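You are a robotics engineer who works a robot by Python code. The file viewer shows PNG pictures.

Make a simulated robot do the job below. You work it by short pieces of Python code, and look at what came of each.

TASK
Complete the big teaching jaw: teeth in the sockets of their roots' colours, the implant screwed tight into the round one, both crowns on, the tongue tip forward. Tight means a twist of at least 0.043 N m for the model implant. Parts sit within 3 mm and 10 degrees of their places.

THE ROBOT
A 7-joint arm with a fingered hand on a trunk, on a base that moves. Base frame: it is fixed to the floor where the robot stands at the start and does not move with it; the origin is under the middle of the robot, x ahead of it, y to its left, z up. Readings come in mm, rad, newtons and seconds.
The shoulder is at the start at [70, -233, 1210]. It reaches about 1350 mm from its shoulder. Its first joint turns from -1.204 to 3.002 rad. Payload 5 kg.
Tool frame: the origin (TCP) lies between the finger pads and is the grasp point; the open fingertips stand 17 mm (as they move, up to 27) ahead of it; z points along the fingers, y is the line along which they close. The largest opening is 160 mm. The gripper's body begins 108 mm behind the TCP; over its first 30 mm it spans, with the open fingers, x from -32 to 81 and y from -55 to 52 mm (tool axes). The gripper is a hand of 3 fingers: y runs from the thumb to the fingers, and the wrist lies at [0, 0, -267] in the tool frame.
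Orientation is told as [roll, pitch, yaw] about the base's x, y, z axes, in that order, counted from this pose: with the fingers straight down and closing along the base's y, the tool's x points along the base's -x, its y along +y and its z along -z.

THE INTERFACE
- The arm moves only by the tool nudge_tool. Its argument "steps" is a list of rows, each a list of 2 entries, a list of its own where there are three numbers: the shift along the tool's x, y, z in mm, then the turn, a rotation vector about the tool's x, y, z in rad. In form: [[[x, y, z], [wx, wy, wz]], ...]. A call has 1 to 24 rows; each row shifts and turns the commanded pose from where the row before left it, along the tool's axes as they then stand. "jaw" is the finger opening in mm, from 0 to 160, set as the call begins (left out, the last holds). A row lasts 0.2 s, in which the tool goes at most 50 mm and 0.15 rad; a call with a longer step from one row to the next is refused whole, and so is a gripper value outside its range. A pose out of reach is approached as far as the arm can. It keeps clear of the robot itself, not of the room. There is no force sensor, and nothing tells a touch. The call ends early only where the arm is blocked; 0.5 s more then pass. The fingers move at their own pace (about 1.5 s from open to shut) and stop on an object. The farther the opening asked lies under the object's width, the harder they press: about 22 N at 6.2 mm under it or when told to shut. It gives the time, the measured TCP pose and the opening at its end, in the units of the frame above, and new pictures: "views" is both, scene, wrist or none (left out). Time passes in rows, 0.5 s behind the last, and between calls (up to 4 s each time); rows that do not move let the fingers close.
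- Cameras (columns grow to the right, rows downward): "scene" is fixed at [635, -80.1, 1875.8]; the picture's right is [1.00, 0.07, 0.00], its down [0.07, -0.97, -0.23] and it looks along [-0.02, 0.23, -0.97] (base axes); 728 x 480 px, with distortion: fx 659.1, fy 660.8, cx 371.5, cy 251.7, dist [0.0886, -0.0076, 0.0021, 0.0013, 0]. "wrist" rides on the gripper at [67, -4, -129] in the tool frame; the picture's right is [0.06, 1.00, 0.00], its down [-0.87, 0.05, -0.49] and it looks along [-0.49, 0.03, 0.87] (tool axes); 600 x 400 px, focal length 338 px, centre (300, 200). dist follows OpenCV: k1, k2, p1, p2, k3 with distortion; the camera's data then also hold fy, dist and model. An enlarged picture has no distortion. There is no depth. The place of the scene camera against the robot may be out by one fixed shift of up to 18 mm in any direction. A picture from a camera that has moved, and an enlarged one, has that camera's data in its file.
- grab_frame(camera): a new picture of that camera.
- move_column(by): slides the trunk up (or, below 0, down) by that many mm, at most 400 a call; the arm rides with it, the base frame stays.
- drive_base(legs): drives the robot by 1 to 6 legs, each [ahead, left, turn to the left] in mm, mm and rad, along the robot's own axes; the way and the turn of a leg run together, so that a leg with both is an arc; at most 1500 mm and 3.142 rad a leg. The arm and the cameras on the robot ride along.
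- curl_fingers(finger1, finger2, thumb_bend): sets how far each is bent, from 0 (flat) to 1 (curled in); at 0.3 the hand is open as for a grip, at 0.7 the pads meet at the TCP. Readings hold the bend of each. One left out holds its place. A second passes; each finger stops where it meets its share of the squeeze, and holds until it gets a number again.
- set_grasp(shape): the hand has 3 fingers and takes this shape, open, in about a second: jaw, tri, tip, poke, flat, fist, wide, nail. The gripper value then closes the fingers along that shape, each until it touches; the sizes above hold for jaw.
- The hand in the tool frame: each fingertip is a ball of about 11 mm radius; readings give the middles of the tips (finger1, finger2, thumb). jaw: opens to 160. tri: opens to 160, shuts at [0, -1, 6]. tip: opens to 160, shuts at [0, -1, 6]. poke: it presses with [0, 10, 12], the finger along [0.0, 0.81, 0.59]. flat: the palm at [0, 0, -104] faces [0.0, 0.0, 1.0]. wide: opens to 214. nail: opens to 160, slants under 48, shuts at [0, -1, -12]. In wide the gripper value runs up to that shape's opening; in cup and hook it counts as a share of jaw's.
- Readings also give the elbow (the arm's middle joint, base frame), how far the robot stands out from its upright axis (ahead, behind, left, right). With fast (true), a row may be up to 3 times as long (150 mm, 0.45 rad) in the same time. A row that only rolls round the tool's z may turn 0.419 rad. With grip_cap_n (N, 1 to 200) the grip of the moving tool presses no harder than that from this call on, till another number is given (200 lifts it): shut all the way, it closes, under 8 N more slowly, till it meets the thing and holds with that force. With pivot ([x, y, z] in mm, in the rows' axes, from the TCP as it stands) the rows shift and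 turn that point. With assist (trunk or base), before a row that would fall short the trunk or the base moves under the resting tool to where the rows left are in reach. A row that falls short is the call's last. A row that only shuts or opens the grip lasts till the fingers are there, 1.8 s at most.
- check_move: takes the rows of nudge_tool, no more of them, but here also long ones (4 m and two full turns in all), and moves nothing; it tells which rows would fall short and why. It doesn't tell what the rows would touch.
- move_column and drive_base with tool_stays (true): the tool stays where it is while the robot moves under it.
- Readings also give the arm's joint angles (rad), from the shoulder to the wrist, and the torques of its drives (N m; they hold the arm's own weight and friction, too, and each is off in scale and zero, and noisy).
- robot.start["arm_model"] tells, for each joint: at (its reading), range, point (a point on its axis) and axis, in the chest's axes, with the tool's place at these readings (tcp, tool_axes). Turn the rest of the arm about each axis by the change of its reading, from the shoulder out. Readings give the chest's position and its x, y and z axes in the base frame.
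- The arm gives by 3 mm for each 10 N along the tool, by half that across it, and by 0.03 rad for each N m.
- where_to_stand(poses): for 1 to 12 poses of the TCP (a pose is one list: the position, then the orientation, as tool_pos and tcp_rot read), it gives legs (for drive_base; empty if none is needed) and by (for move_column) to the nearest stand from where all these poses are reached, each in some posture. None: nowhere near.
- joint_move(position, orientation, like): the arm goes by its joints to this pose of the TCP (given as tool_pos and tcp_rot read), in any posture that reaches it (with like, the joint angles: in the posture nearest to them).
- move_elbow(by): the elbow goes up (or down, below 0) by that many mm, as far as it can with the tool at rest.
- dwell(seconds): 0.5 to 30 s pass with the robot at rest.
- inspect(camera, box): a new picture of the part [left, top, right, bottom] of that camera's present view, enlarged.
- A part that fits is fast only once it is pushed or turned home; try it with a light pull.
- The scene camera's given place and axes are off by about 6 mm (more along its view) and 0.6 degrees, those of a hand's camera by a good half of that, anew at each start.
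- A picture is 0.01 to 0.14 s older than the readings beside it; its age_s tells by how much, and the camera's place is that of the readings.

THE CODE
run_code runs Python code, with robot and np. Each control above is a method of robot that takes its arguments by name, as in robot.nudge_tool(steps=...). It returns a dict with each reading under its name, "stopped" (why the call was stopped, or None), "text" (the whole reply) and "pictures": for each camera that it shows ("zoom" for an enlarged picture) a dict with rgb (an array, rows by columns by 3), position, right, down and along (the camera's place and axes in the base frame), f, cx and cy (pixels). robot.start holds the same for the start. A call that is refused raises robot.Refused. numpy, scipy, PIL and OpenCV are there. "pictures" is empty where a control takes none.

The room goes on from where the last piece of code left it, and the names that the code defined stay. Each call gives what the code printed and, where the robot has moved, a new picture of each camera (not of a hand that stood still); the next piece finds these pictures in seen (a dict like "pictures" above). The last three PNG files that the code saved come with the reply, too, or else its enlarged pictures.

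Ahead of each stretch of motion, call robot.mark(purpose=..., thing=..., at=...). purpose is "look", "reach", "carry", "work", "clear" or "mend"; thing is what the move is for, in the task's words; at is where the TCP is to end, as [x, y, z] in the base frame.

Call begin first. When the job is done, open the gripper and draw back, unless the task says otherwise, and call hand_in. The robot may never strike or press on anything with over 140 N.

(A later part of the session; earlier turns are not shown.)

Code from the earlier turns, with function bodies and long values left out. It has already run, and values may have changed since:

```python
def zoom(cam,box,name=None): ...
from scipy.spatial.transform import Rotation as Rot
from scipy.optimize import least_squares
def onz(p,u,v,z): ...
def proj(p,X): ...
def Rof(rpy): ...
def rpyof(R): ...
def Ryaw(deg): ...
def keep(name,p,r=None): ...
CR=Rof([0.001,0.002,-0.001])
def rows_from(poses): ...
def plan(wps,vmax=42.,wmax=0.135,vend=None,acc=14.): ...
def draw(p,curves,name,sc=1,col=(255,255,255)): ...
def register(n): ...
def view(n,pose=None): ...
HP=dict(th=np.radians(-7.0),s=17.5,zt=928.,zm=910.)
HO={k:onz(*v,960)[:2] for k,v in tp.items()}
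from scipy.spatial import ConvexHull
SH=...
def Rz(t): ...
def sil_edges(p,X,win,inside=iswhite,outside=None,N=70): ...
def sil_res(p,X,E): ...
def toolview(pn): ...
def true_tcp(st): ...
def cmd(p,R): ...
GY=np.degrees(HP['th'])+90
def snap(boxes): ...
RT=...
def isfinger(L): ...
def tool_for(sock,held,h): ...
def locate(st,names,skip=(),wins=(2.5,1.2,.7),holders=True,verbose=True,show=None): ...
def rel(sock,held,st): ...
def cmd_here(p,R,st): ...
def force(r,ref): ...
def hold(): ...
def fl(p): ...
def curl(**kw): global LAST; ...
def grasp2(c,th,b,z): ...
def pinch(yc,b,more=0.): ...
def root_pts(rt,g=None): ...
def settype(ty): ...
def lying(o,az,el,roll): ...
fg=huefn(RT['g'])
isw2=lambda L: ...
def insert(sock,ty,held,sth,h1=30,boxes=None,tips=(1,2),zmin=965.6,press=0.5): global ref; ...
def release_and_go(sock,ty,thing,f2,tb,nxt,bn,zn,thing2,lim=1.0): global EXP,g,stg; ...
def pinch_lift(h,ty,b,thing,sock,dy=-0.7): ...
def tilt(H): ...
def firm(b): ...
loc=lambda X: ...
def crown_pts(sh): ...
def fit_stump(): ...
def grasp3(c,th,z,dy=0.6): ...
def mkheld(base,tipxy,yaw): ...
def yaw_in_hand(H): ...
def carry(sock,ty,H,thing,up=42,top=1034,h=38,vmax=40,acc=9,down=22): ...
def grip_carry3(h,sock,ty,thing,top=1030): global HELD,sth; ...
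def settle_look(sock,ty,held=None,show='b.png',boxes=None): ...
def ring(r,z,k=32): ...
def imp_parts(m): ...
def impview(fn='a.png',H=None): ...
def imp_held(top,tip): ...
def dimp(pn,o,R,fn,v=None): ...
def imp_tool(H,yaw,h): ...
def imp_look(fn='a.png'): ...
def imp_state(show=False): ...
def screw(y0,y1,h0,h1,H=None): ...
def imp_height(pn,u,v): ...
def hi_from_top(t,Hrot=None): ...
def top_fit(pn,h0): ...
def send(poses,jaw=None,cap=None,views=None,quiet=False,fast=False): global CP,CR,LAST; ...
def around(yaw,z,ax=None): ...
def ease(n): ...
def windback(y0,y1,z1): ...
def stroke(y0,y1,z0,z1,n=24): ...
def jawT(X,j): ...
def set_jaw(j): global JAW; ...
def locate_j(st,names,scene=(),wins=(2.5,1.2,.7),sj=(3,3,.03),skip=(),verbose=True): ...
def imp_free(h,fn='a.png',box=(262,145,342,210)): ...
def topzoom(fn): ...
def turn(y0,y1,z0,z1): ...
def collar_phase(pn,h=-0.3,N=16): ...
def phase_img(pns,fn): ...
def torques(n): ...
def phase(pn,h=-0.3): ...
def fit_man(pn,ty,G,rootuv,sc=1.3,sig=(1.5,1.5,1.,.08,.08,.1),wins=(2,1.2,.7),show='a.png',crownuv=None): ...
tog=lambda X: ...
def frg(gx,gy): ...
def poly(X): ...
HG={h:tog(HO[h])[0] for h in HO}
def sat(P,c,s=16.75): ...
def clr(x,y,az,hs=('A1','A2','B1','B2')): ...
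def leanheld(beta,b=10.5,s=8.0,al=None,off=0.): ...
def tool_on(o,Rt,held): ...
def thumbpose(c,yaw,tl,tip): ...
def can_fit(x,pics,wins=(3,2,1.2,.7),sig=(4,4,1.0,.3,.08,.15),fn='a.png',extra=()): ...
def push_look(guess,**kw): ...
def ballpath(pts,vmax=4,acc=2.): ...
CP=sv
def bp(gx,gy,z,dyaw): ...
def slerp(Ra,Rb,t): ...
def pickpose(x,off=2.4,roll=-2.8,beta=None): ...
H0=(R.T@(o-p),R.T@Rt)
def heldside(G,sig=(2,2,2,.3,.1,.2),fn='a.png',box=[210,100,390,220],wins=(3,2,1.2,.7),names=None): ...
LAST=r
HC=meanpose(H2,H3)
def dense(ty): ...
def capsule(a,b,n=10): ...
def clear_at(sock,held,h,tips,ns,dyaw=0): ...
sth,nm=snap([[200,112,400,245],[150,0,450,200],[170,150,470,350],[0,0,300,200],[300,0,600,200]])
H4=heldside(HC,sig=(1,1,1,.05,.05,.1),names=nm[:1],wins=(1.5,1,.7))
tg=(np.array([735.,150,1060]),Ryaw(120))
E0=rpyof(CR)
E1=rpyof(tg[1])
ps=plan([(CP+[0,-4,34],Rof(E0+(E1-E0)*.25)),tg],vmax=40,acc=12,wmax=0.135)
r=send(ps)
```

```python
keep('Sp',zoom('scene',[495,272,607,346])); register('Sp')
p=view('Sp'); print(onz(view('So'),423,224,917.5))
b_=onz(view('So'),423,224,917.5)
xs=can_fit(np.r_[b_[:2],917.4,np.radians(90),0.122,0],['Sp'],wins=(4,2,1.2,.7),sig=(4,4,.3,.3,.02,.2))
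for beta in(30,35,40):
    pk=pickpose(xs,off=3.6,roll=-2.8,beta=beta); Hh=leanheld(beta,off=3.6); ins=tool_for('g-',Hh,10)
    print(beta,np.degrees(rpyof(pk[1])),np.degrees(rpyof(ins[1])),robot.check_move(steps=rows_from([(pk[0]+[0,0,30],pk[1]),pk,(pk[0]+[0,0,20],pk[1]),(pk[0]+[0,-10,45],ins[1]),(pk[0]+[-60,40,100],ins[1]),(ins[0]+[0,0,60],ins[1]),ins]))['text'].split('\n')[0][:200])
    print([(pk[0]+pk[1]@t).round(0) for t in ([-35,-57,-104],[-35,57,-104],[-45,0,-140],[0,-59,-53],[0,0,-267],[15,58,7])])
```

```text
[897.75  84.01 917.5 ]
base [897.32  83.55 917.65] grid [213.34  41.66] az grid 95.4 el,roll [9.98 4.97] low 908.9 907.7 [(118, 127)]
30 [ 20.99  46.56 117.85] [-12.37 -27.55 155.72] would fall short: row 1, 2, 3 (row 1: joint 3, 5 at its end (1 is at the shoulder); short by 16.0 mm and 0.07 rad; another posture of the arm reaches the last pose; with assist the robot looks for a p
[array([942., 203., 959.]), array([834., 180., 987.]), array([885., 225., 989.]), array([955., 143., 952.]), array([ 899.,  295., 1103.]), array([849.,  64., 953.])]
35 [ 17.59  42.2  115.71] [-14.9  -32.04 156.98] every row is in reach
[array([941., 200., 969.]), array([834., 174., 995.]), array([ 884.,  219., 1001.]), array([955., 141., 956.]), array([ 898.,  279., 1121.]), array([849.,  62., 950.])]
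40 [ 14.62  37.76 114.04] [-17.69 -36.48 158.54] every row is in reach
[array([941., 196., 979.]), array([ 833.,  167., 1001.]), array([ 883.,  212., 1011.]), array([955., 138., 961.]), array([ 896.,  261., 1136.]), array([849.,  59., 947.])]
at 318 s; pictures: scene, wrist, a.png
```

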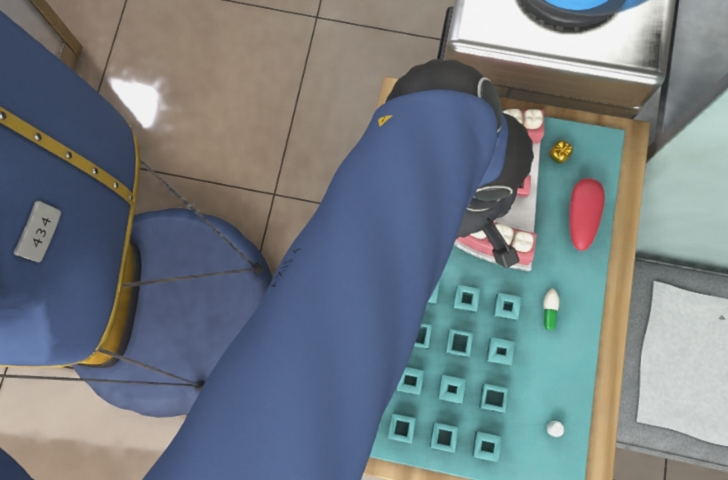

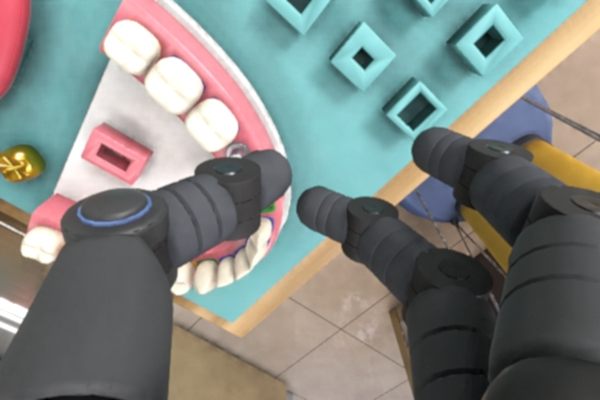

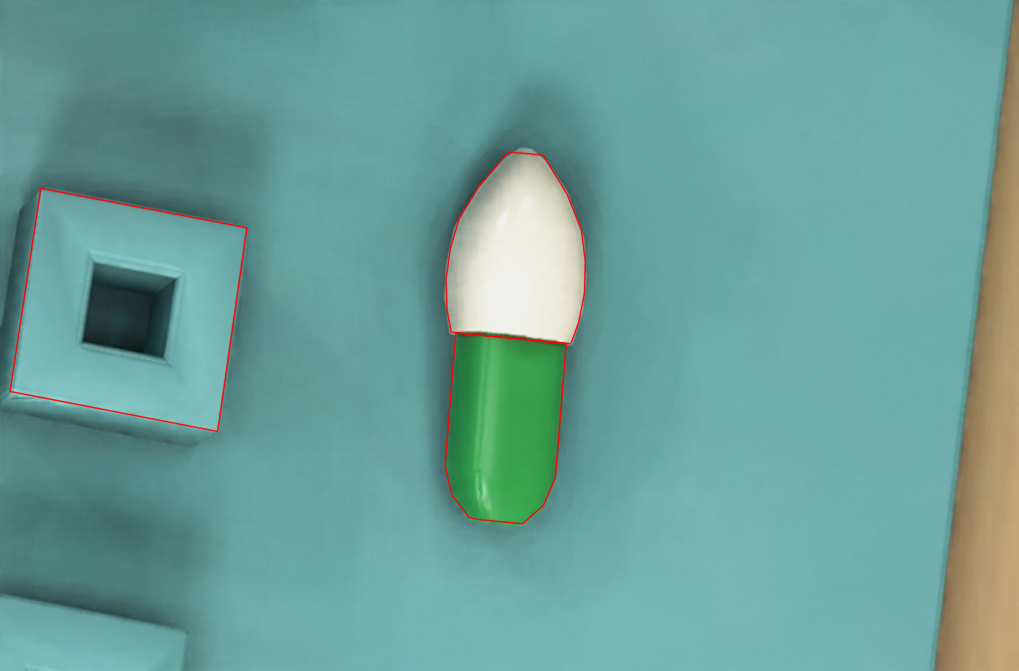

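```python
BETA=42; xs[4]=0.122; xs[5]=0; xs[2]=917.4
pk=pickpose(xs,off=4.0); hv=cmd(pk[0]+[0,0,22],pk[1]); E0=rpyof(CR); E1=rpyof(hv[1])
robot.mark(purpose='mend',thing='fallen green-rooted tooth',at=fl(pk[0]))
r=curl(finger2=0.625,thumb_bend=0.632)
ps=plan([(np.array([840,105,1030.]),Rof(E0+(E1-E0)*.55)),(hv[0]+[-4,0,26],Rof(E0+(E1-E0)*.93)),hv],vmax=40,acc=10,wmax=0.12); print(len(ps))
t_=robot.check_move(steps=rows_from(ps))['text']; print(t_[:200]); assert t_.startswith('every')
r=send(ps); print(r['fingertips'],r['joint angles'])
stc,nm=snap([[200,115,400,248],[250,0,600,233],[0,0,300,200],[300,100,600,400]])
p,R=locate(stc,nm[1:],wins=(3.5,2,1.2,.7)); xt=can_fit(xs,nm[:1],wins=(4,3,2,1.2,.7),sig=(3,3,.6,.3,.04,.2))
```

```text
t 318.8 bend [0.46, 0.62, 0.64] tips [[15.7, 57.9, 7.0], [-14.9, 26.7, 6.8], [0.2, -26.2, 5.3]] w 70.1 None
11
every row is in reach
fingertips at the last pose, as now bent (base frame): [[850.0, 58.0, 969.0], [870.0, 87.0, 944.0], [924.0, 91.0, 944.0]]
t 321.5 n 11 cmd [900.07  89.02 951.11] err [-0.07 -0.42  3.09] rot err [-0.04  0.05 -0.46] w 70.1 stop None
[[15.7, 57.9, 7.0], [-15.0, 27.4, 7.6], [0.2, -26.2, 5.3]] [2.155, -0.26, -2.553, 1.456, -1.363, 0.616, -0.653]
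W145 rims [] hold 112 teeth 0 med 0.25 vs reading [-0.69 -0.78 -0.57] [-0.01 -0.03 -0.07] 
   TCP [898.82  88.77 953.76] [ 14.99  38.77 114.35] true-cmd [-1.25 -0.25  2.65] [-0.03 -0.06 -0.45]
base [896.8   83.29 917.28] grid [212.86  41.33] az grid 94.5 el,roll [5.32 9.37] low 908.0 908.7 [(67, 116)]
at 321 s; pictures: scene, wrist, a.png
```

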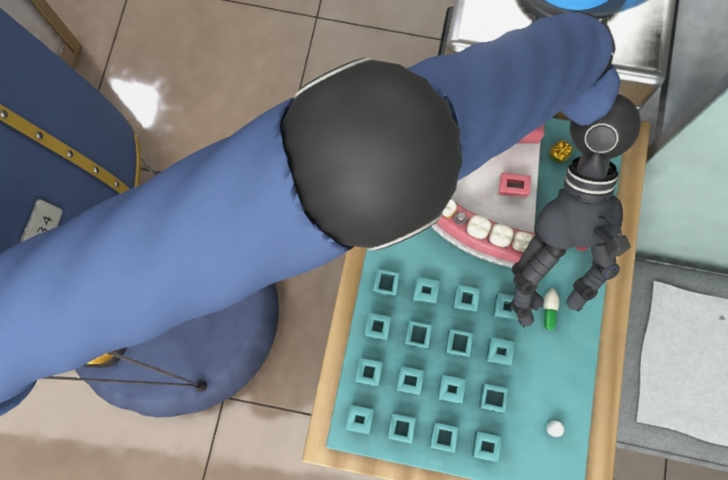

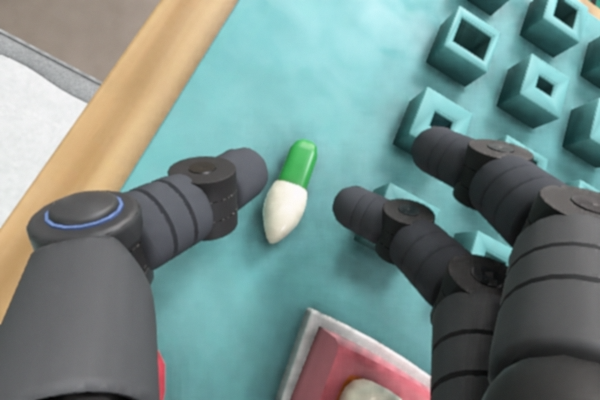

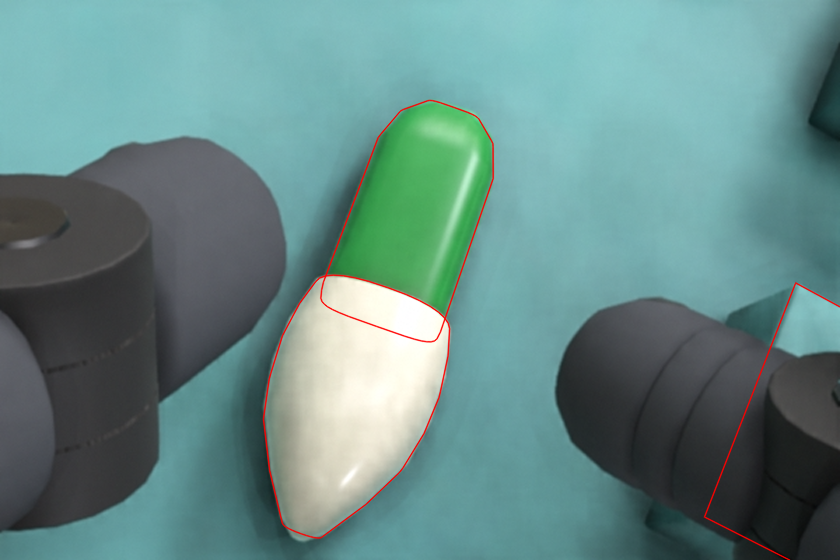

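```python
xt[4]=0.122; xt[5]=0; xt[2]=917.3
def boxd(X,h):
    g_=tog(X)-HG[h]; d=np.c_[np.abs(g_)-16.75,X[:,2]-928.4]; return (np.linalg.norm(np.maximum(d,0),axis=1)+np.minimum(d.max(1),0)).min()
ph=np.linspace(0,2*np.pi,24)
def knuckle(c,r=12.,hw=12.5): return np.concatenate([np.c_[np.full(24,x),r*np.cos(ph),r*np.sin(ph)] for x in(-hw,0,hw)])+c
pk=pickpose(xt,off=4.0)
for t,dip in(([-15,27,7],[0,13,-21]),([-15,16.5,6],[0,17,-19])):
    K=knuckle(np.array(t)+dip)@pk[1].T+pk[0]; L=capsule(t,np.array(t)+dip)@pk[1].T+pk[0]
    print(round(boxd(K,'A4'),1),round(boxd(L,'A4')-11,1),K[:,2].min().round(1),L[0].round(1))
print((pk[0]+pk[1]@[0,-26.2,5.3]).round(1),(pk[0]+pk[1]@[0,-17.5,5.5]).round(1), boxd((pk[0]+pk[1]@[15.7,58,7])[None],'A4')-11)
keep('Sq',zoom('scene',[490,255,620,342],'a.png')); register('Sq')
p,R=true_tcp(stc); v=view('Sq'); cv=[]
for t,rr in zip(LAST['fingertips'],(11,11,12.3)):
    c=p+R@np.array(t); cv.append(c+rr*(np.outer(np.cos(ph),v['right'])+np.outer(np.sin(ph),v['down'])))
draw(v,cv,'a.png',1.4,col=(255,0,0))
```

```text
2.8 -0.5 923.8 [868.5  88.9 922.5]
4.5 4.0 921.7 [878.5  92.  921.1]
[923.7  91.8 922.3] [915.5  89.6 923.9] 9.001863136629765
at 321 s; pictures: a.png
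```

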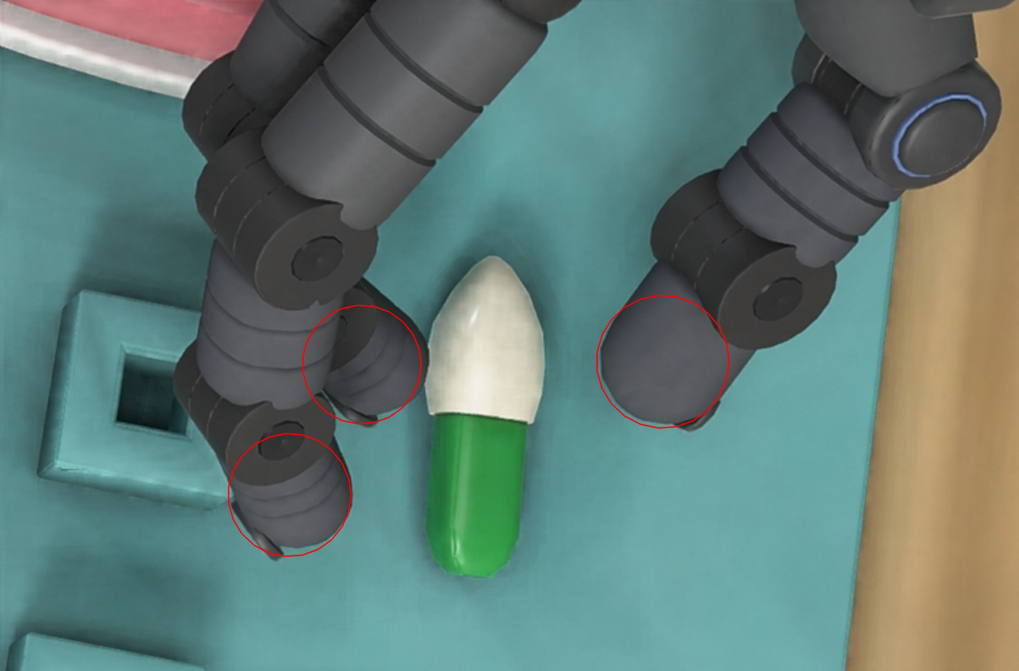

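```python
r=curl(finger2=0.634,thumb_bend=0.666)
f=np.array(LAST['fingertips']); yc=(f[1,1]+f[2,1])/2+0.6; print('yc',yc)
pk=pickpose(xt,off=4.0); pk=(pk[0]+pk[1]@[0,-(yc+0.5),0],pk[1])
o,Rt=lying(xt[:3],*xt[3:6]); print([(Rt.T@(pk[0]+pk[1]@t-o)).round(1) for t in f],[(pk[0]+pk[1]@t)[2].round(1) for t in f])
ref=LAST; c_=cmd_here(pk[0]-[0,0,1.2],pk[1],stc)
r=send(plan([c_],vmax=7,acc=3)); print(force(r,ref),r['fingertips'],r['joint angles'])
def tipsvs():
    global xt,H0,stc2
    stc2,nm=snap([[200,112,400,245],[250,0,600,233],[0,0,300,200],[300,100,600,400]])
    p,R=locate(stc2,nm[1:],wins=(3,2,1.2,.7)); xt=can_fit(xt,nm[:1],wins=(3,2,1.2,.7),sig=(1,1,.25,.1,.02,.1))
    o,Rt=lying(xt[:3],xt[3],xt[4],0); print('tips (down, across, along)',[(Rt.T@(p+R@np.array(t)-o)).round(1) for t in LAST['fingertips'][1:]],[(p+R@np.array(t))[2].round(1) for t in LAST['fingertips'][1:]])
    o,Rt=lying(xt[:3],*xt[3:6]); H0=(R.T@(o-p),R.T@Rt)
tipsvs()
```

```text
t 322.4 bend [0.46, 0.63, 0.67] tips [[15.7, 57.9, 7.0], [-14.7, 24.6, 6.8], [-0.4, -20.3, 4.8]] w 64.6 None
yc 2.7500000000000004
[array([-32.8,  43.8, -21.2]), array([-3.6, 23.1,  6.2]), array([ -4.4, -23.9,  10.3])] [np.float64(947.3), np.float64(921.7), np.float64(922.9)]
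t 324.1 n 6 cmd [903.19  90.14 927.1 ] err [ 0.01 -0.84  4.1 ] rot err [-0.17 -0.1  -0.62] w 64.1 stop None
[ 0.14 -1.11  2.3 ] [[15.7, 57.9, 7.0], [-14.7, 24.6, 6.8], [-0.4, -20.3, 4.8]] [2.107, -0.26, -2.553, 1.417, -1.381, 0.604, -0.649]
W146 rims [] hold 87 teeth 0 med 0.29 vs reading [-0.61 -0.34 -0.28] [-0.02 -0.08 -0.06] 
   TCP [902.94  88.88 930.82] [ 15.16  38.74 113.21] true-cmd [-0.26 -1.26  3.73] [-0.12 -0.09 -0.79]
base [896.5   82.69 916.97] grid [212.63  40.7 ] az grid 94.2 el,roll [ 5.21 13.01] low 907.6 908.1 [(53, 94)]
tips (down, across, along) [array([-4. , 21.8,  5.8]), array([ -5. , -25.2,   9.8])] [np.float64(921.5), np.float64(922.8)]
at 324 s; pictures: scene, wrist, a.png
```

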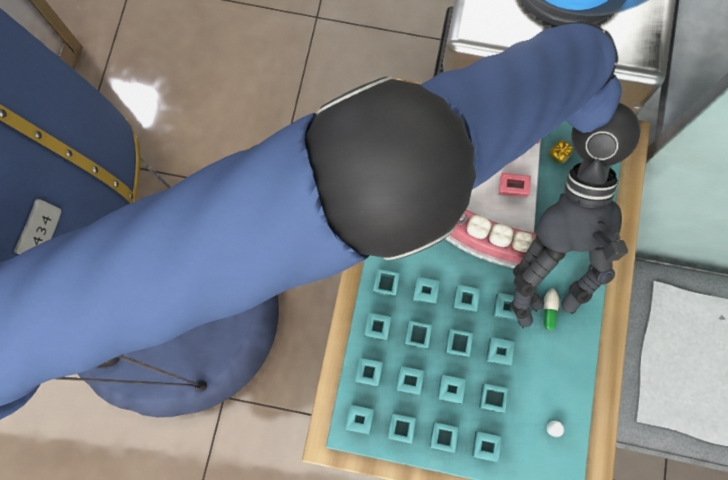

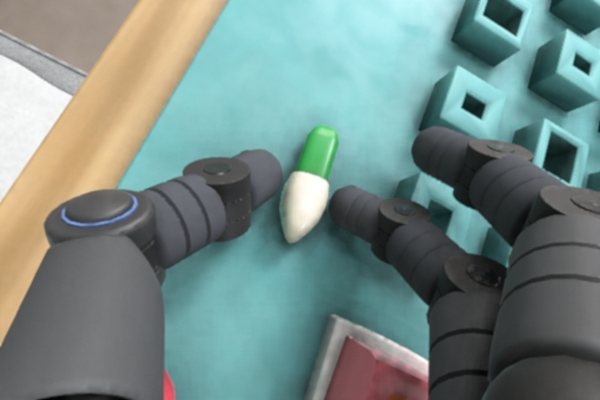

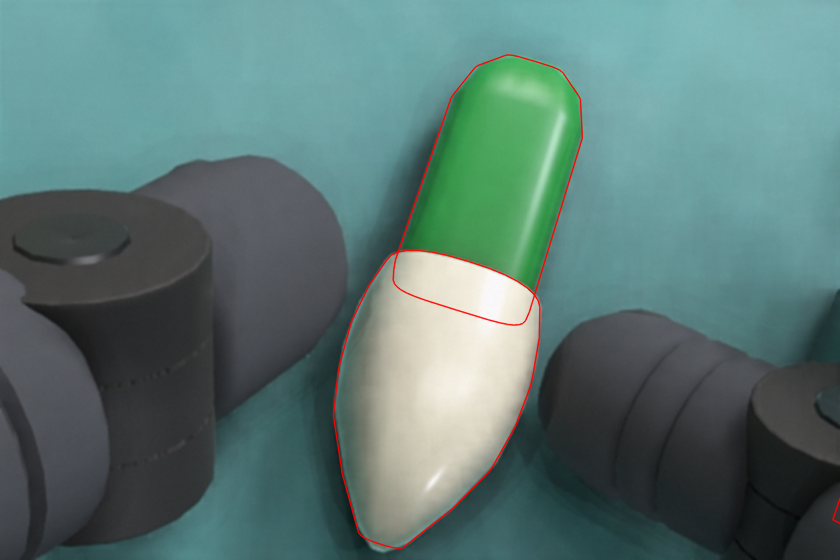

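```python
o,Rt=lying(xt[:3],xt[3],0,0)
r=send([(CP+2.2*Rt[:,1]+[0,0,-2.2],CR)]); print(force(r,ref))
r=pinch(1.9,10.5,more=8); firm(10.5); print(force(r,ref))
tipsvs()
H1=heldside(H0,sig=(1.5,1.5,1.5,.1,.05,.15),box=[200,112,400,245],fn='b.png')
```

```text
t 324.8 n 1 cmd [901.    90.26 924.9 ] err [ 1.5  -0.56  5.9 ] rot err [-0.15 -0.43 -0.66] w 64.9 stop None
[ 1.88 -0.54  7.95]
t 326.1 bend [0.46, 0.65, 0.67] tips [[15.7, 57.9, 7.0], [-14.8, 18.8, 8.7], [-0.3, -14.1, 2.9]] w 58.8 None
tip distance 36.4 over width 15.4
[-1.07  0.44 11.13]
W147 rims [] hold 97 teeth 0 med 0.5 vs reading [-0.46 -0.61 -0.47] [-0.09 -0.09 -0.05] 
   TCP [900.36  89.97 932.57] [ 15.87  38.66 113.61] true-cmd [-0.63 -0.29  7.67] [-0.27  0.45 -0.83]
base [895.41  83.37 916.83] grid [211.47  41.25] az grid 97.5 el,roll [ 1.65 10.18] low 907.0 909.5 [(37, 107)]
tips (down, across, along) [array([-3.8, 17.6,  7.3]), array([-10.1, -18.2,   8.3])] [np.float64(920.8), np.float64(927.2)]
base [-8.33  5.44 21.55] tip [11.13 13.78 42.1 ] moved [-1.35  2.08  5.21] [ 3.95 -1.87 -3.28] [(28, 104)]
  tips in tooth frame [array([-6.1, 16.1,  9.4]), array([-16.6, -18.5,  13.2])]
at 327 s; pictures: scene, wrist, a.png, b.png
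```

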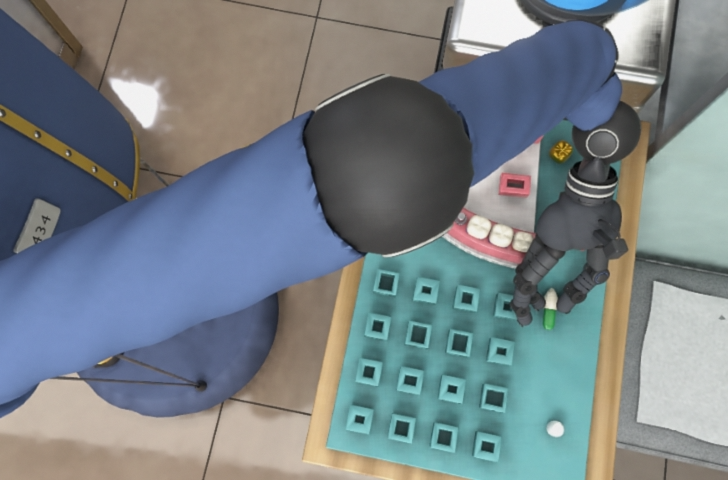

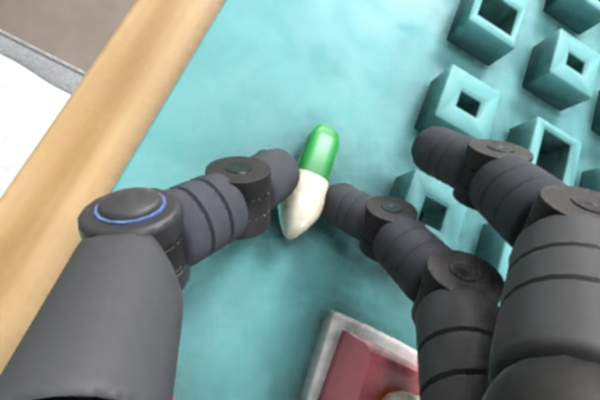

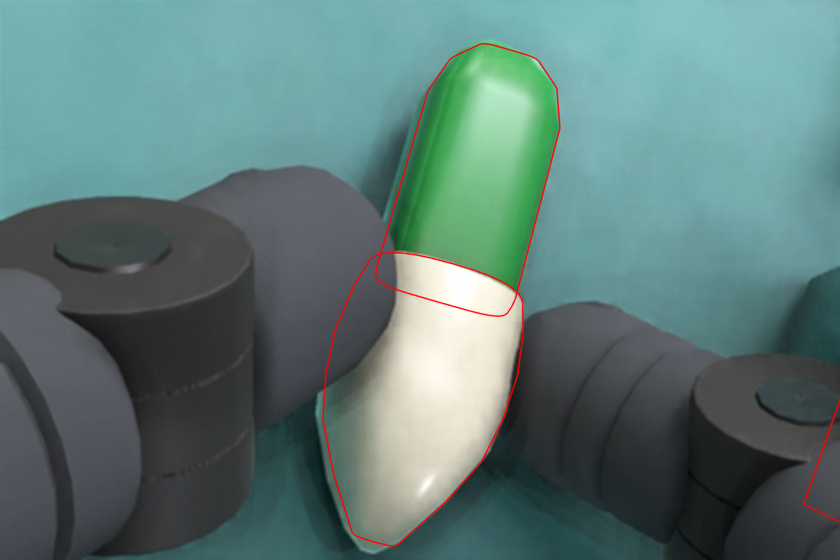

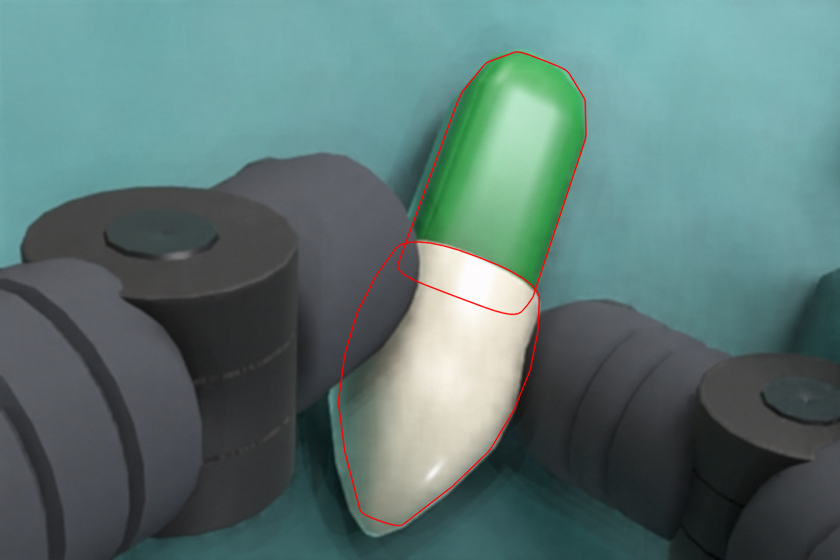

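```python
robot.mark(purpose='mend',thing='fallen green-rooted tooth',at=fl(CP))
r=curl(finger2=0.632,thumb_bend=0.655)
r=send([(CP+[0,0,2.2],CR)],cap=8); print(force(r,ref),r['shape'],r['fingertips'])
def can_fit2(x,stn,sig=(2,2,.3,.2,.03,.25)):
    global NS
    NS=globals().get('NS',0)+1; n='S%d_'%NS; keep(n,zoom('scene',[495,272,607,346])); register(n)
    x=can_fit(x,[n],wins=(3,2,1.2,.7),sig=sig,fn='b.png'); return can_fit(x,[stn+'a',n],wins=(2,1.2,.7),sig=sig)
xt[4]=0.12; xt[5]=0.05; xt[2]=917.2
tipsvs()
```

```text
t 327.8 bend [0.46, 0.6, 0.69] tips [[15.7, 57.9, 7.0], [-15.0, 28.7, 11.0], [-0.2, -20.5, 8.5]] w 65.1 None
t 328.5 n 1 cmd [901.    90.26 927.1 ] err [1.1  0.64 4.5 ] rot err [-0.05  0.05 -0.64] w 68.8 stop None
[0.2  2.11 7.21] fingers [[15.7, 57.9, 7.0], [-15.0, 21.3, 9.3], [0.0, -24.2, 5.6]]
W149 rims [] hold 90 teeth 0 med 0.32 vs reading [-0.6  -1.23  0.37] [-0.1  -0.04 -0.12] 
   TCP [900.2   90.12 932.7 ] [ 15.1   38.64 113.24] true-cmd [-0.79 -0.14  5.61] [-0.01 -0.1  -0.72]
base [897.09  83.17 916.79] grid [213.15  41.26] az grid 93.9 el,roll [7.51 5.44] low 907.8 907.7 [(61, 92)]
tips (down, across, along) [array([-3.1, 22.1,  5.8]), array([ -5.4, -25.6,  11.2])] [np.float64(920.7), np.float64(923.6)]
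at 329 s; pictures: scene, wrist, a.png
```

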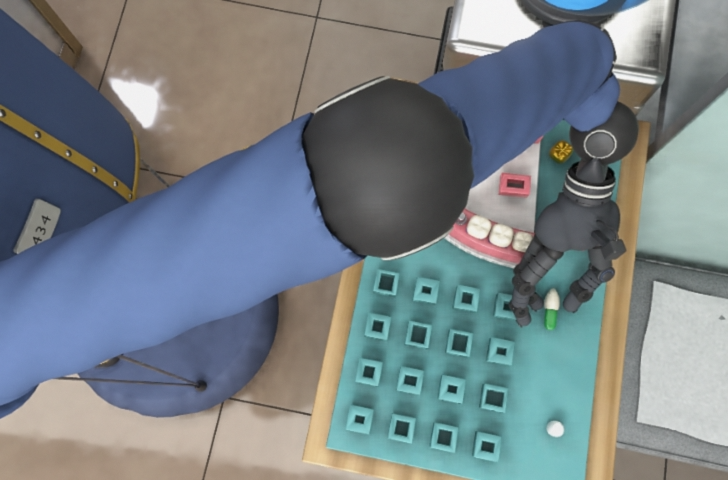

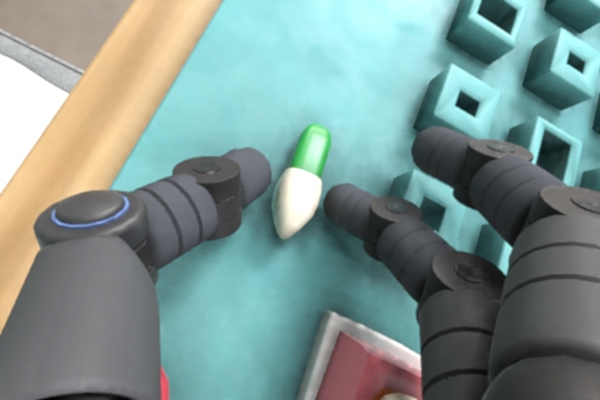

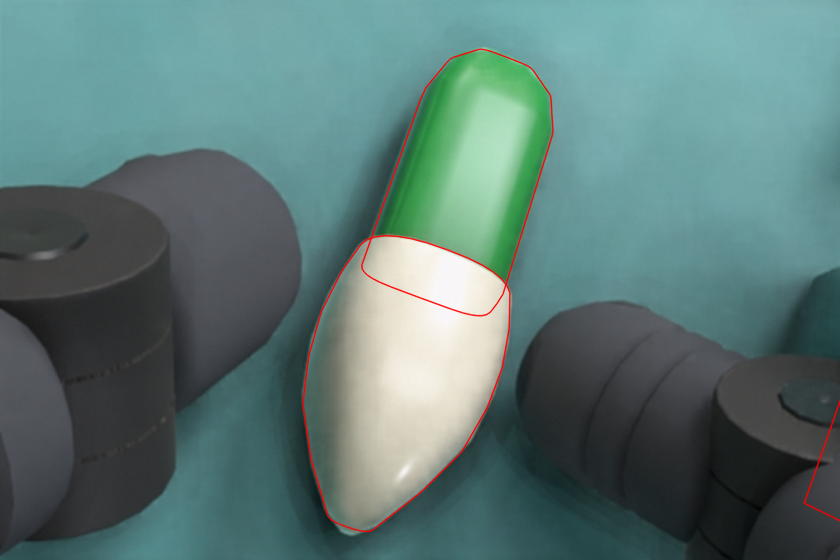

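```python
r=curl(finger2=0.668,thumb_bend=0.672); firm(10.5); print(force(r,ref))
r=send(plan([(CP+[0,0,11],CR)],vmax=3,acc=2)); print(r['bend'],r['fingertips'],force(r,ref)); firm(10.5)
def heldside2(G,sig=(2,2,2,.3,.1,.2),fn='a.png',scene=None,wins=(3,2,1.2,.7),loc=True):
    """held canine in the tool frame from the wrist view and, if given, a scene view"""
    global NS
    st,nm=snap([[200,112,400,245],[250,0,600,233],[0,0,300,200],[150,130,450,400]])
    if loc: locate(st,nm[1:],wins=(3,2,1.2,.7))
    V=[toolview(nm[0])]
    if scene:
        NS=globals().get('NS',0)+1; n='S%d_'%NS; keep(n,zoom('scene',scene)); register(n); v=view(n); p,R=true_tcp(st)
        v.update(position=R.T@(v['position']-p),right=R.T@v['right'],down=R.T@v['down'],along=R.T@v['along']); V.append(v)
    o0,R0_=G; piv=o0+8*R0_[:,2]; x=np.zeros(6); Cp,Qp=crown_pts(SH['g']),root_pts(RT['g'])
    def mk(x): Rn=R0_@Rot.from_rotvec(x[3:]).as_matrix(); return piv+x[:3]-8*Rn[:,2],Rn
    for win in wins:
        o,R=mk(x); ob=[]
        for p in V:
            Ec,mp=sil_edges(p,Cp@R.T+o,win,inside=isw2,outside=lambda S:~isw2(S)&(np.hypot(S[...,1],S[...,2])>11),N=140); Er,mr=sil_edges(p,Qp@R.T+o,win,inside=fg,outside=lambda S:~fg(S)&~isw2(S)&~isfinger(S),N=160); ob.append((p,Ec,Er,mp))
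        def res(y):
            o,R=mk(y); r=[np.zeros(0)]
            for p,Ec,Er,mp in ob:
                if len(Ec): r.append(sil_res(p,Cp@R.T+o,Ec)*mp/.3)
                if len(Er): r.append(sil_res(p,Qp@R.T+o,Er)*mp/.3)
            r=np.concatenate(r); return np.r_[np.sign(r)*np.sqrt(2*np.log1p(r*r)),y/sig]
        x=least_squares(res,x,x_scale=[1,1,1,.03,.03,.03],max_nfev=30).x
    o,R=mk(x); print('base',o,'tip',o-29.5*R[:,2],'moved',x[:3],np.degrees(x[3:]),[(len(b[1]),len(b[2])) for b in ob])
    print('  tips in tooth frame',[(R.T@(np.array(t)-o)).round(1) for t in LAST['fingertips'][1:]])
    for p,f_ in zip(V,(fn,'b.png')):
        cv=[]
        for X in(Cp@R.T+o,Qp@R.T+o): v=ConvexHull(proj(p,X)).vertices; cv.append(X[np.r_[v,v[0]]])
        draw(p,cv,f_,1.4 if f_==fn else 1.1,col=(255,0,0))
    return st,(o,R)
stx,H1=heldside2(H0,sig=(1.5,1.5,1.5,.1,.08,.15),scene=[495,272,607,346])
```

```text
t 329.5 bend [0.46, 0.65, 0.68] tips [[15.7, 57.9, 7.0], [-15.5, 19.6, 7.2], [0.3, -17.9, 6.7]] w 62.1 None
tip distance 40.7 over width 19.7
[-0.19 -0.32  4.93]
t 331.2 n 6 cmd [901.    90.26 938.1 ] err [-1.   -1.26  1.3 ] rot err [-0.12  0.07 -0.56] w 61.8 stop None
[0.46, 0.66, 0.68] [[15.7, 57.9, 7.0], [-15.0, 18.8, 7.3], [0.5, -17.4, 5.8]] [ 0.61 -0.93 -0.68]
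tip distance 39.4 over width 18.4
W150 rims [] hold 93 teeth 0 med 0.27 vs reading [-0.01 -0.69 -0.19] [-0.03 -0.08 -0.07] 
   TCP [899.92  89.34 939.91] [ 15.43  38.66 113.56] true-cmd [-1.07 -0.92  1.81] [-0.12  0.13 -0.6 ]
base [-12.07  -3.98  17.53] tip [ 6.63  3.11 39.22] moved [-6.34 -5.18  1.06] [-1.32  1.29 -3.79] [(45, 89), (39, 119)]
  tips in tooth frame [array([-9.6, 22.9,  3.9]), array([-14. , -16.2,   3.9])]
at 331 s; pictures: scene, wrist, a.png, b.png
```

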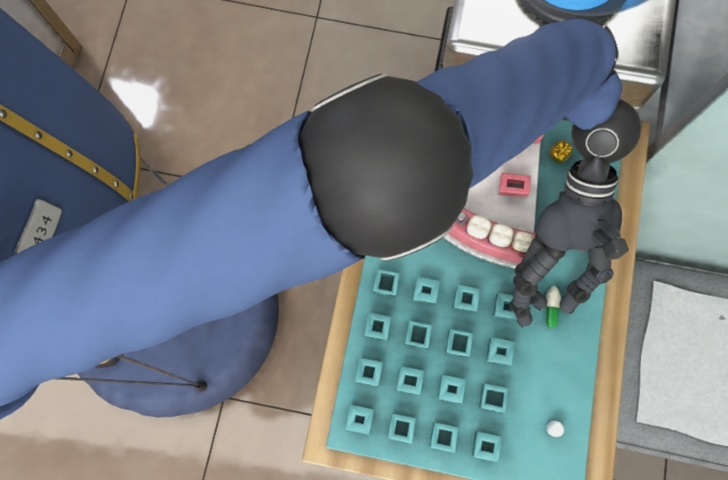

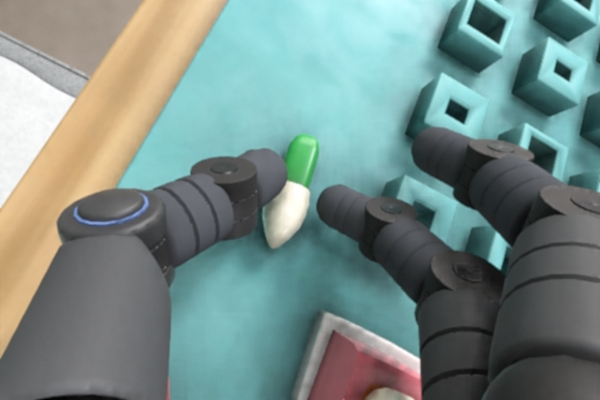

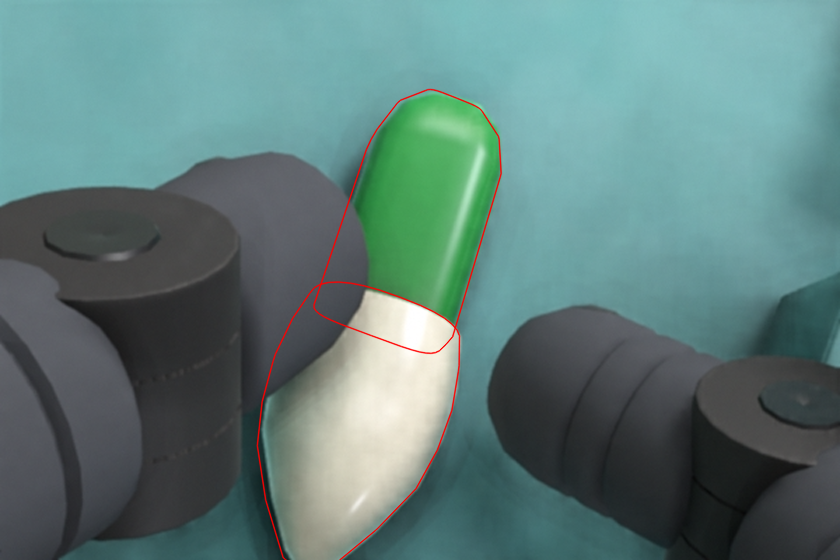

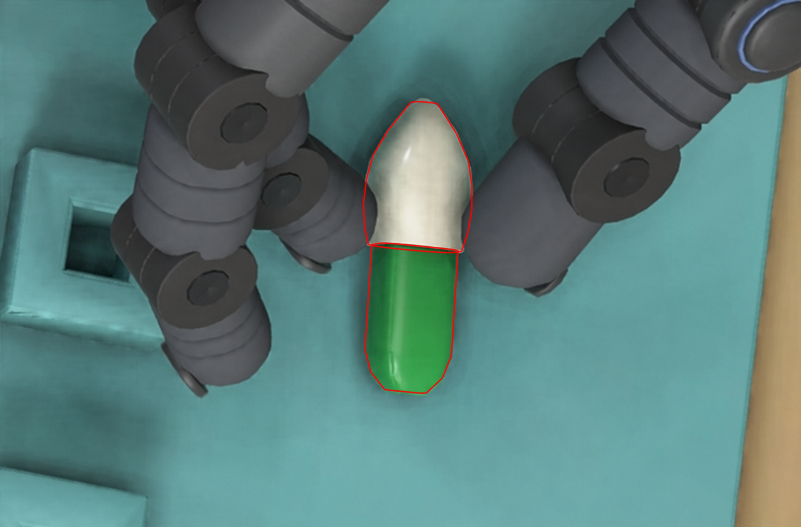

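```python
p,R=true_tcp(stx); o=p+R@H1[0]; Rt=R@H1[1]; xt=np.r_[o,np.arctan2(Rt[1,2],Rt[0,2]),0.122,0]; print(xt[:3],np.degrees(xt[3]))
xt[2]=917.3; xt=can_fit(xt,[stx+'a','S%d_'%NS],wins=(2,1.2,.7),sig=(2,2,.3,.2,.03,.25))
def pick3(x,s0=9.,z=927.9,dy=0.):
    o,Rt=lying(x[:3],x[3],x[4],0); R=Ryaw(np.degrees(x[3])); c=o+s0*Rt[:,2]
    return np.r_[c[:2],z]-R@[0,dy,0],R
pk=pick3(xt); o,Rt=lying(xt[:3],xt[3],xt[4],0); H3f=(pk[1].T@(o-pk[0]),pk[1].T@Rt); print(H3f)
def in_holder(h,held,zbase,flip=0):
    Rt=Rz(HP['th']+np.pi/2+flip*np.pi); return tool_on(np.r_[HO[h],zbase],Rt,held)
d4=in_holder('D4',H3f,946); print(d4[0],d4[1][:,2],d4[1][:,0])
seq=[(CP+[0,0,25],CR),(pk[0]+[0,0,25],pk[1]),pk,(pk[0]+[0,0,40],pk[1]),(np.array([870,0,990.]),slerp(pk[1],d4[1],.5)),(d4[0]+[0,0,35],d4[1]),d4]
print(robot.check_move(steps=rows_from(seq))['text'][:500])
g=grasp2(HO['D4'],GY,10.5,952.6)
print(robot.check_move(steps=rows_from(seq+[(d4[0]+[0,-20,60],d4[1]),(g[0]+[0,0,50],g[1]),g]))['text'][:300])
print([(d4[0]+d4[1]@t).round(0) for t in ([81,10,-108],[81,-18,-138],[35,0,-104],[35,57,-60],[0,0,-267],[15,19,6])])
v=view('Sn'); print([onz(view('S0'),*uv,905).round(0) for uv in((304,460),(420,479),(614,470))])
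```

```text
[899.89  87.36 918.35] 88.11235482648229
base [899.89  87.37 918.35] grid [215.4   45.78] az grid 95.3 el,roll [6.22 2.02] low 909.3 909.9 [(44, 93), (46, 126)]
(array([8.95, 0.  , 9.55]), array([[-0.11,  0.  , -0.99],
       [ 0.  ,  1.  ,  0.  ],
       [ 0.99,  0.  , -0.11]]))
[ 806.26 -122.35  955.93] [ 0.13  0.99 -0.11] [-0.01 -0.11 -0.99]
every row is in reach
fingertips at the last pose, as now bent (base frame): [[748.0, -110.0, 943.0], [787.0, -112.0, 972.0], [822.0, -120.0, 957.0]]
every row is in reach
fingertips at the last pose, as now bent (base frame): [[755.0, -152.0, 948.0], [785.0, -113.0, 948.0], [823.0, -118.0, 949.0]]
[array([ 782., -236.,  887.]), array([ 806., -269.,  890.]), array([ 793., -229.,  932.]), array([ 742., -178.,  928.]), array([ 773., -386.,  985.]), array([ 788., -116.,  940.])]
[array([ 555., -150.,  905.]), array([ 718., -164.,  905.]), array([ 985., -131.,  905.])]
at 331 s; pictures: scene, wrist, a.png
```

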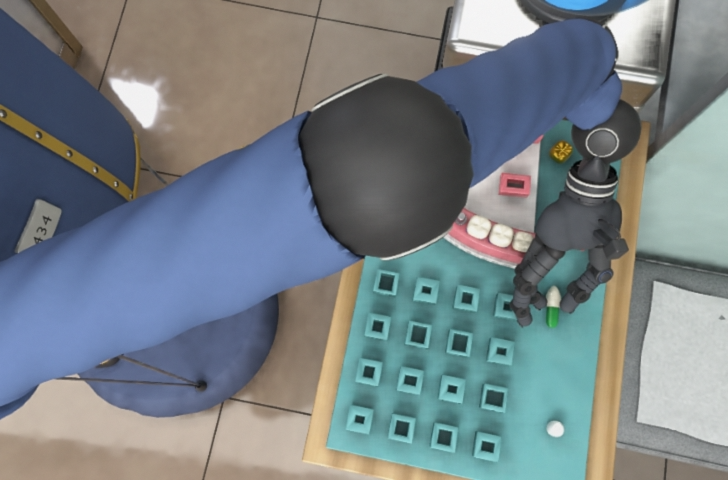

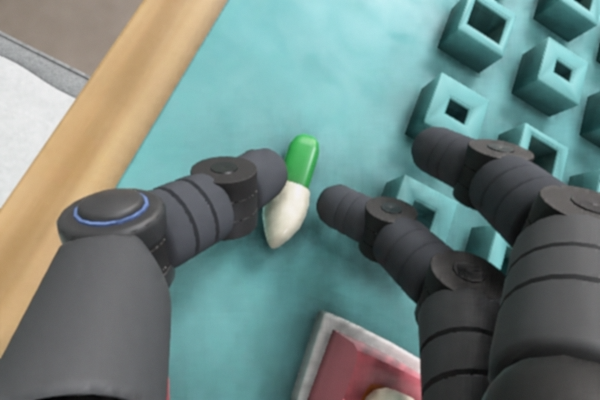

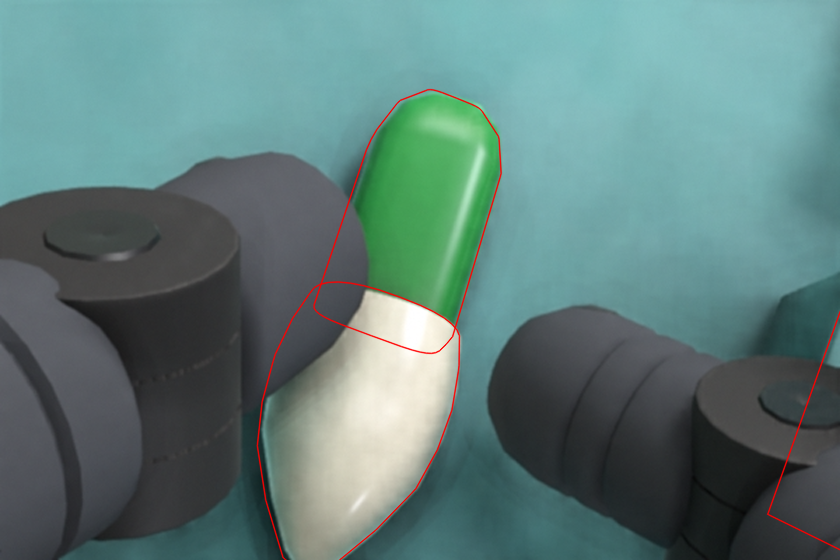

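```python
xt[2]=917.4; xt[4]=0.122; xt[5]=0
pk=pick3(xt,s0=9.,z=927.8,dy=0.3); c_=cmd(*pk); E0=rpyof(CR); E1=rpyof(c_[1]); print(c_[0])
robot.mark(purpose='mend',thing='fallen green-rooted tooth',at=fl(pk[0]))
c_=(c_[0]+[0,0,0.5],c_[1])
ps=plan([(CP+[0,0,14],Rof(E0+(E1-E0)*.15)),((CP+c_[0])/2+[0,0,26],Rof(E0+(E1-E0)*.6)),(c_[0]+[0,0,17],c_[1]),c_],vmax=22,acc=5,wmax=0.12); print(len(ps))
r=send(ps,jaw=32,cap=200); print(r['fingertips'],r['joint angles'],r['joint torques'])
def tips3():
    global xt,H0,stc2
    stc2,nm=snap([[200,80,400,240],[250,0,600,233],[0,0,300,200],[300,100,600,400]])
    p,R=locate(stc2,nm[1:],wins=(3,2,1.2,.7)); xt=can_fit(xt,nm[:1],wins=(3,2,1.2,.7),sig=(1,1,.25,.1,.02,.1))
    o,Rt=lying(xt[:3],xt[3],xt[4],0); print('tips (down, across, along)',[(Rt.T@(p+R@np.array(t)-o)).round(1) for t in LAST['fingertips']],[(p+R@np.array(t))[2].round(1) for t in LAST['fingertips']])
    o,Rt=lying(xt[:3],*xt[3:6]); H0=(R.T@(o-p),R.T@Rt)
tips3()
```

```text
[901.32  95.79 925.17]
13
t 334.1 n 13 cmd [901.32  95.79 925.67] err [-1.22 -1.89  1.83] rot err [-0.22 -0.01 -0.52] w 32.5 stop None
[[15.8, 26.8, 5.3], [-14.7, 27.2, 6.4], [-0.1, -27.5, 4.3]] [2.061, 0.314, -2.171, 1.665, -1.096, 0.415, -0.227] [48.21, -2.42, 13.19, -4.63, 0.19, -0.65, -0.45]
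W151 rims [] hold 18 teeth 0 med 0.14 vs reading [0.29 0.83 0.05] [ 0.03 -0.01 -0.04] 
   TCP [900.    94.95 927.35] [-0.07 -0.01 87.89] true-cmd [-1.33 -0.84  1.68] [ 0.02  0.03 -0.64]
base [898.99  87.36 916.76] grid [214.51  45.65] az grid 95.1 el,roll [ 4.85 12.71] low 907.4 908.1 [(80, 109)]
tips (down, across, along) [array([-5.9, 26.1, -7.7]), array([-2.3, 26.5, 22.6]), array([ -5.7, -28.2,   8.2])] [np.float64(922.0), np.float64(920.9), np.float64(923.1)]
at 334 s; pictures: scene, wrist, a.png
```

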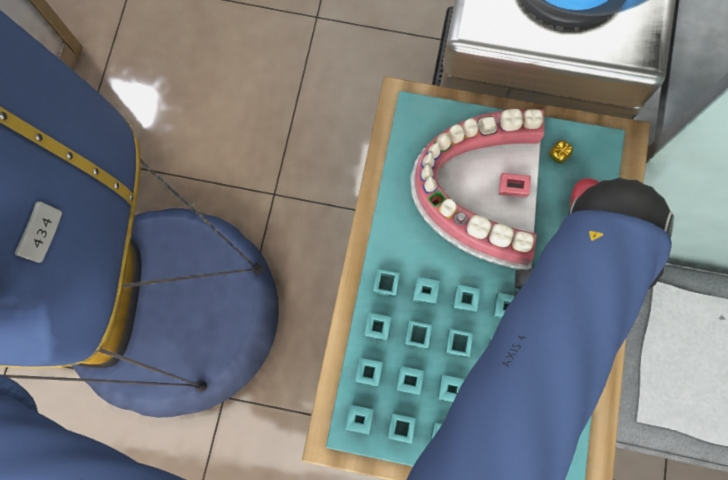

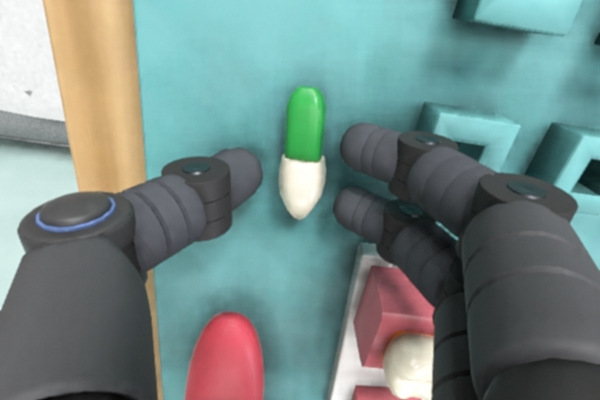

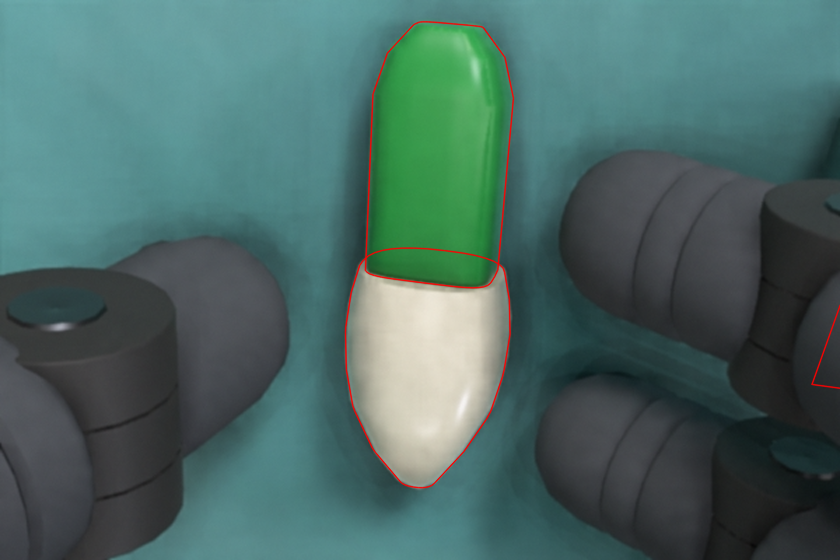

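```python
ref=LAST
r=send([(CP+CR@[-1.0,0.5,1.2],CR)]); print(force(r,ref),r['fingertips'])
r=send(hold(),jaw=0,cap=12); print(force(r,ref),r['bend'],r['fingertips'])
tips3()
```

```text
t 334.8 n 1 cmd [900.85  96.8  924.47] err [-0.05 -0.6   2.23] rot err [-0.22 -0.01 -0.52] w 32.5 stop None
[0.09 0.06 0.7 ] [[15.3, 25.2, 5.0], [-14.7, 27.2, 6.4], [-0.1, -27.5, 4.3]]
t 335.7 n 1 cmd [900.85  96.8  924.47] err [ 0.25 -1.5   2.73] rot err [ 0.   -0.19 -0.52] w 12.0 stop None
[0.56 0.23 2.37] [0.66, 0.66, 0.67] [[14.8, 16.8, 7.3], [-14.6, 18.2, 7.8], [0.1, -20.6, 6.4]]
W152 rims [] hold 24 teeth 0 med 0.15 vs reading [ 0.18 -0.43  0.35] [-0.01  0.02 -0.03] 
   TCP [901.12  95.96 927.94] [-0.25 -0.   87.88] true-cmd [ 0.27 -0.84  3.47] [ 0.01 -0.15 -0.65]
base [900.55  87.45 916.66] grid [216.05  45.94] az grid 96.9 el,roll [ 6.3  17.76] low 907.2 907.1 [(32, 109)]
tips (down, across, along) [array([-4.5, 16.7, -5.3]), array([-0.8, 17.2, 23.9]), array([ -4.1, -21.1,   8.3])] [np.float64(920.6), np.float64(920.1), np.float64(921.6)]
at 336 s; pictures: scene, wrist, a.png
```

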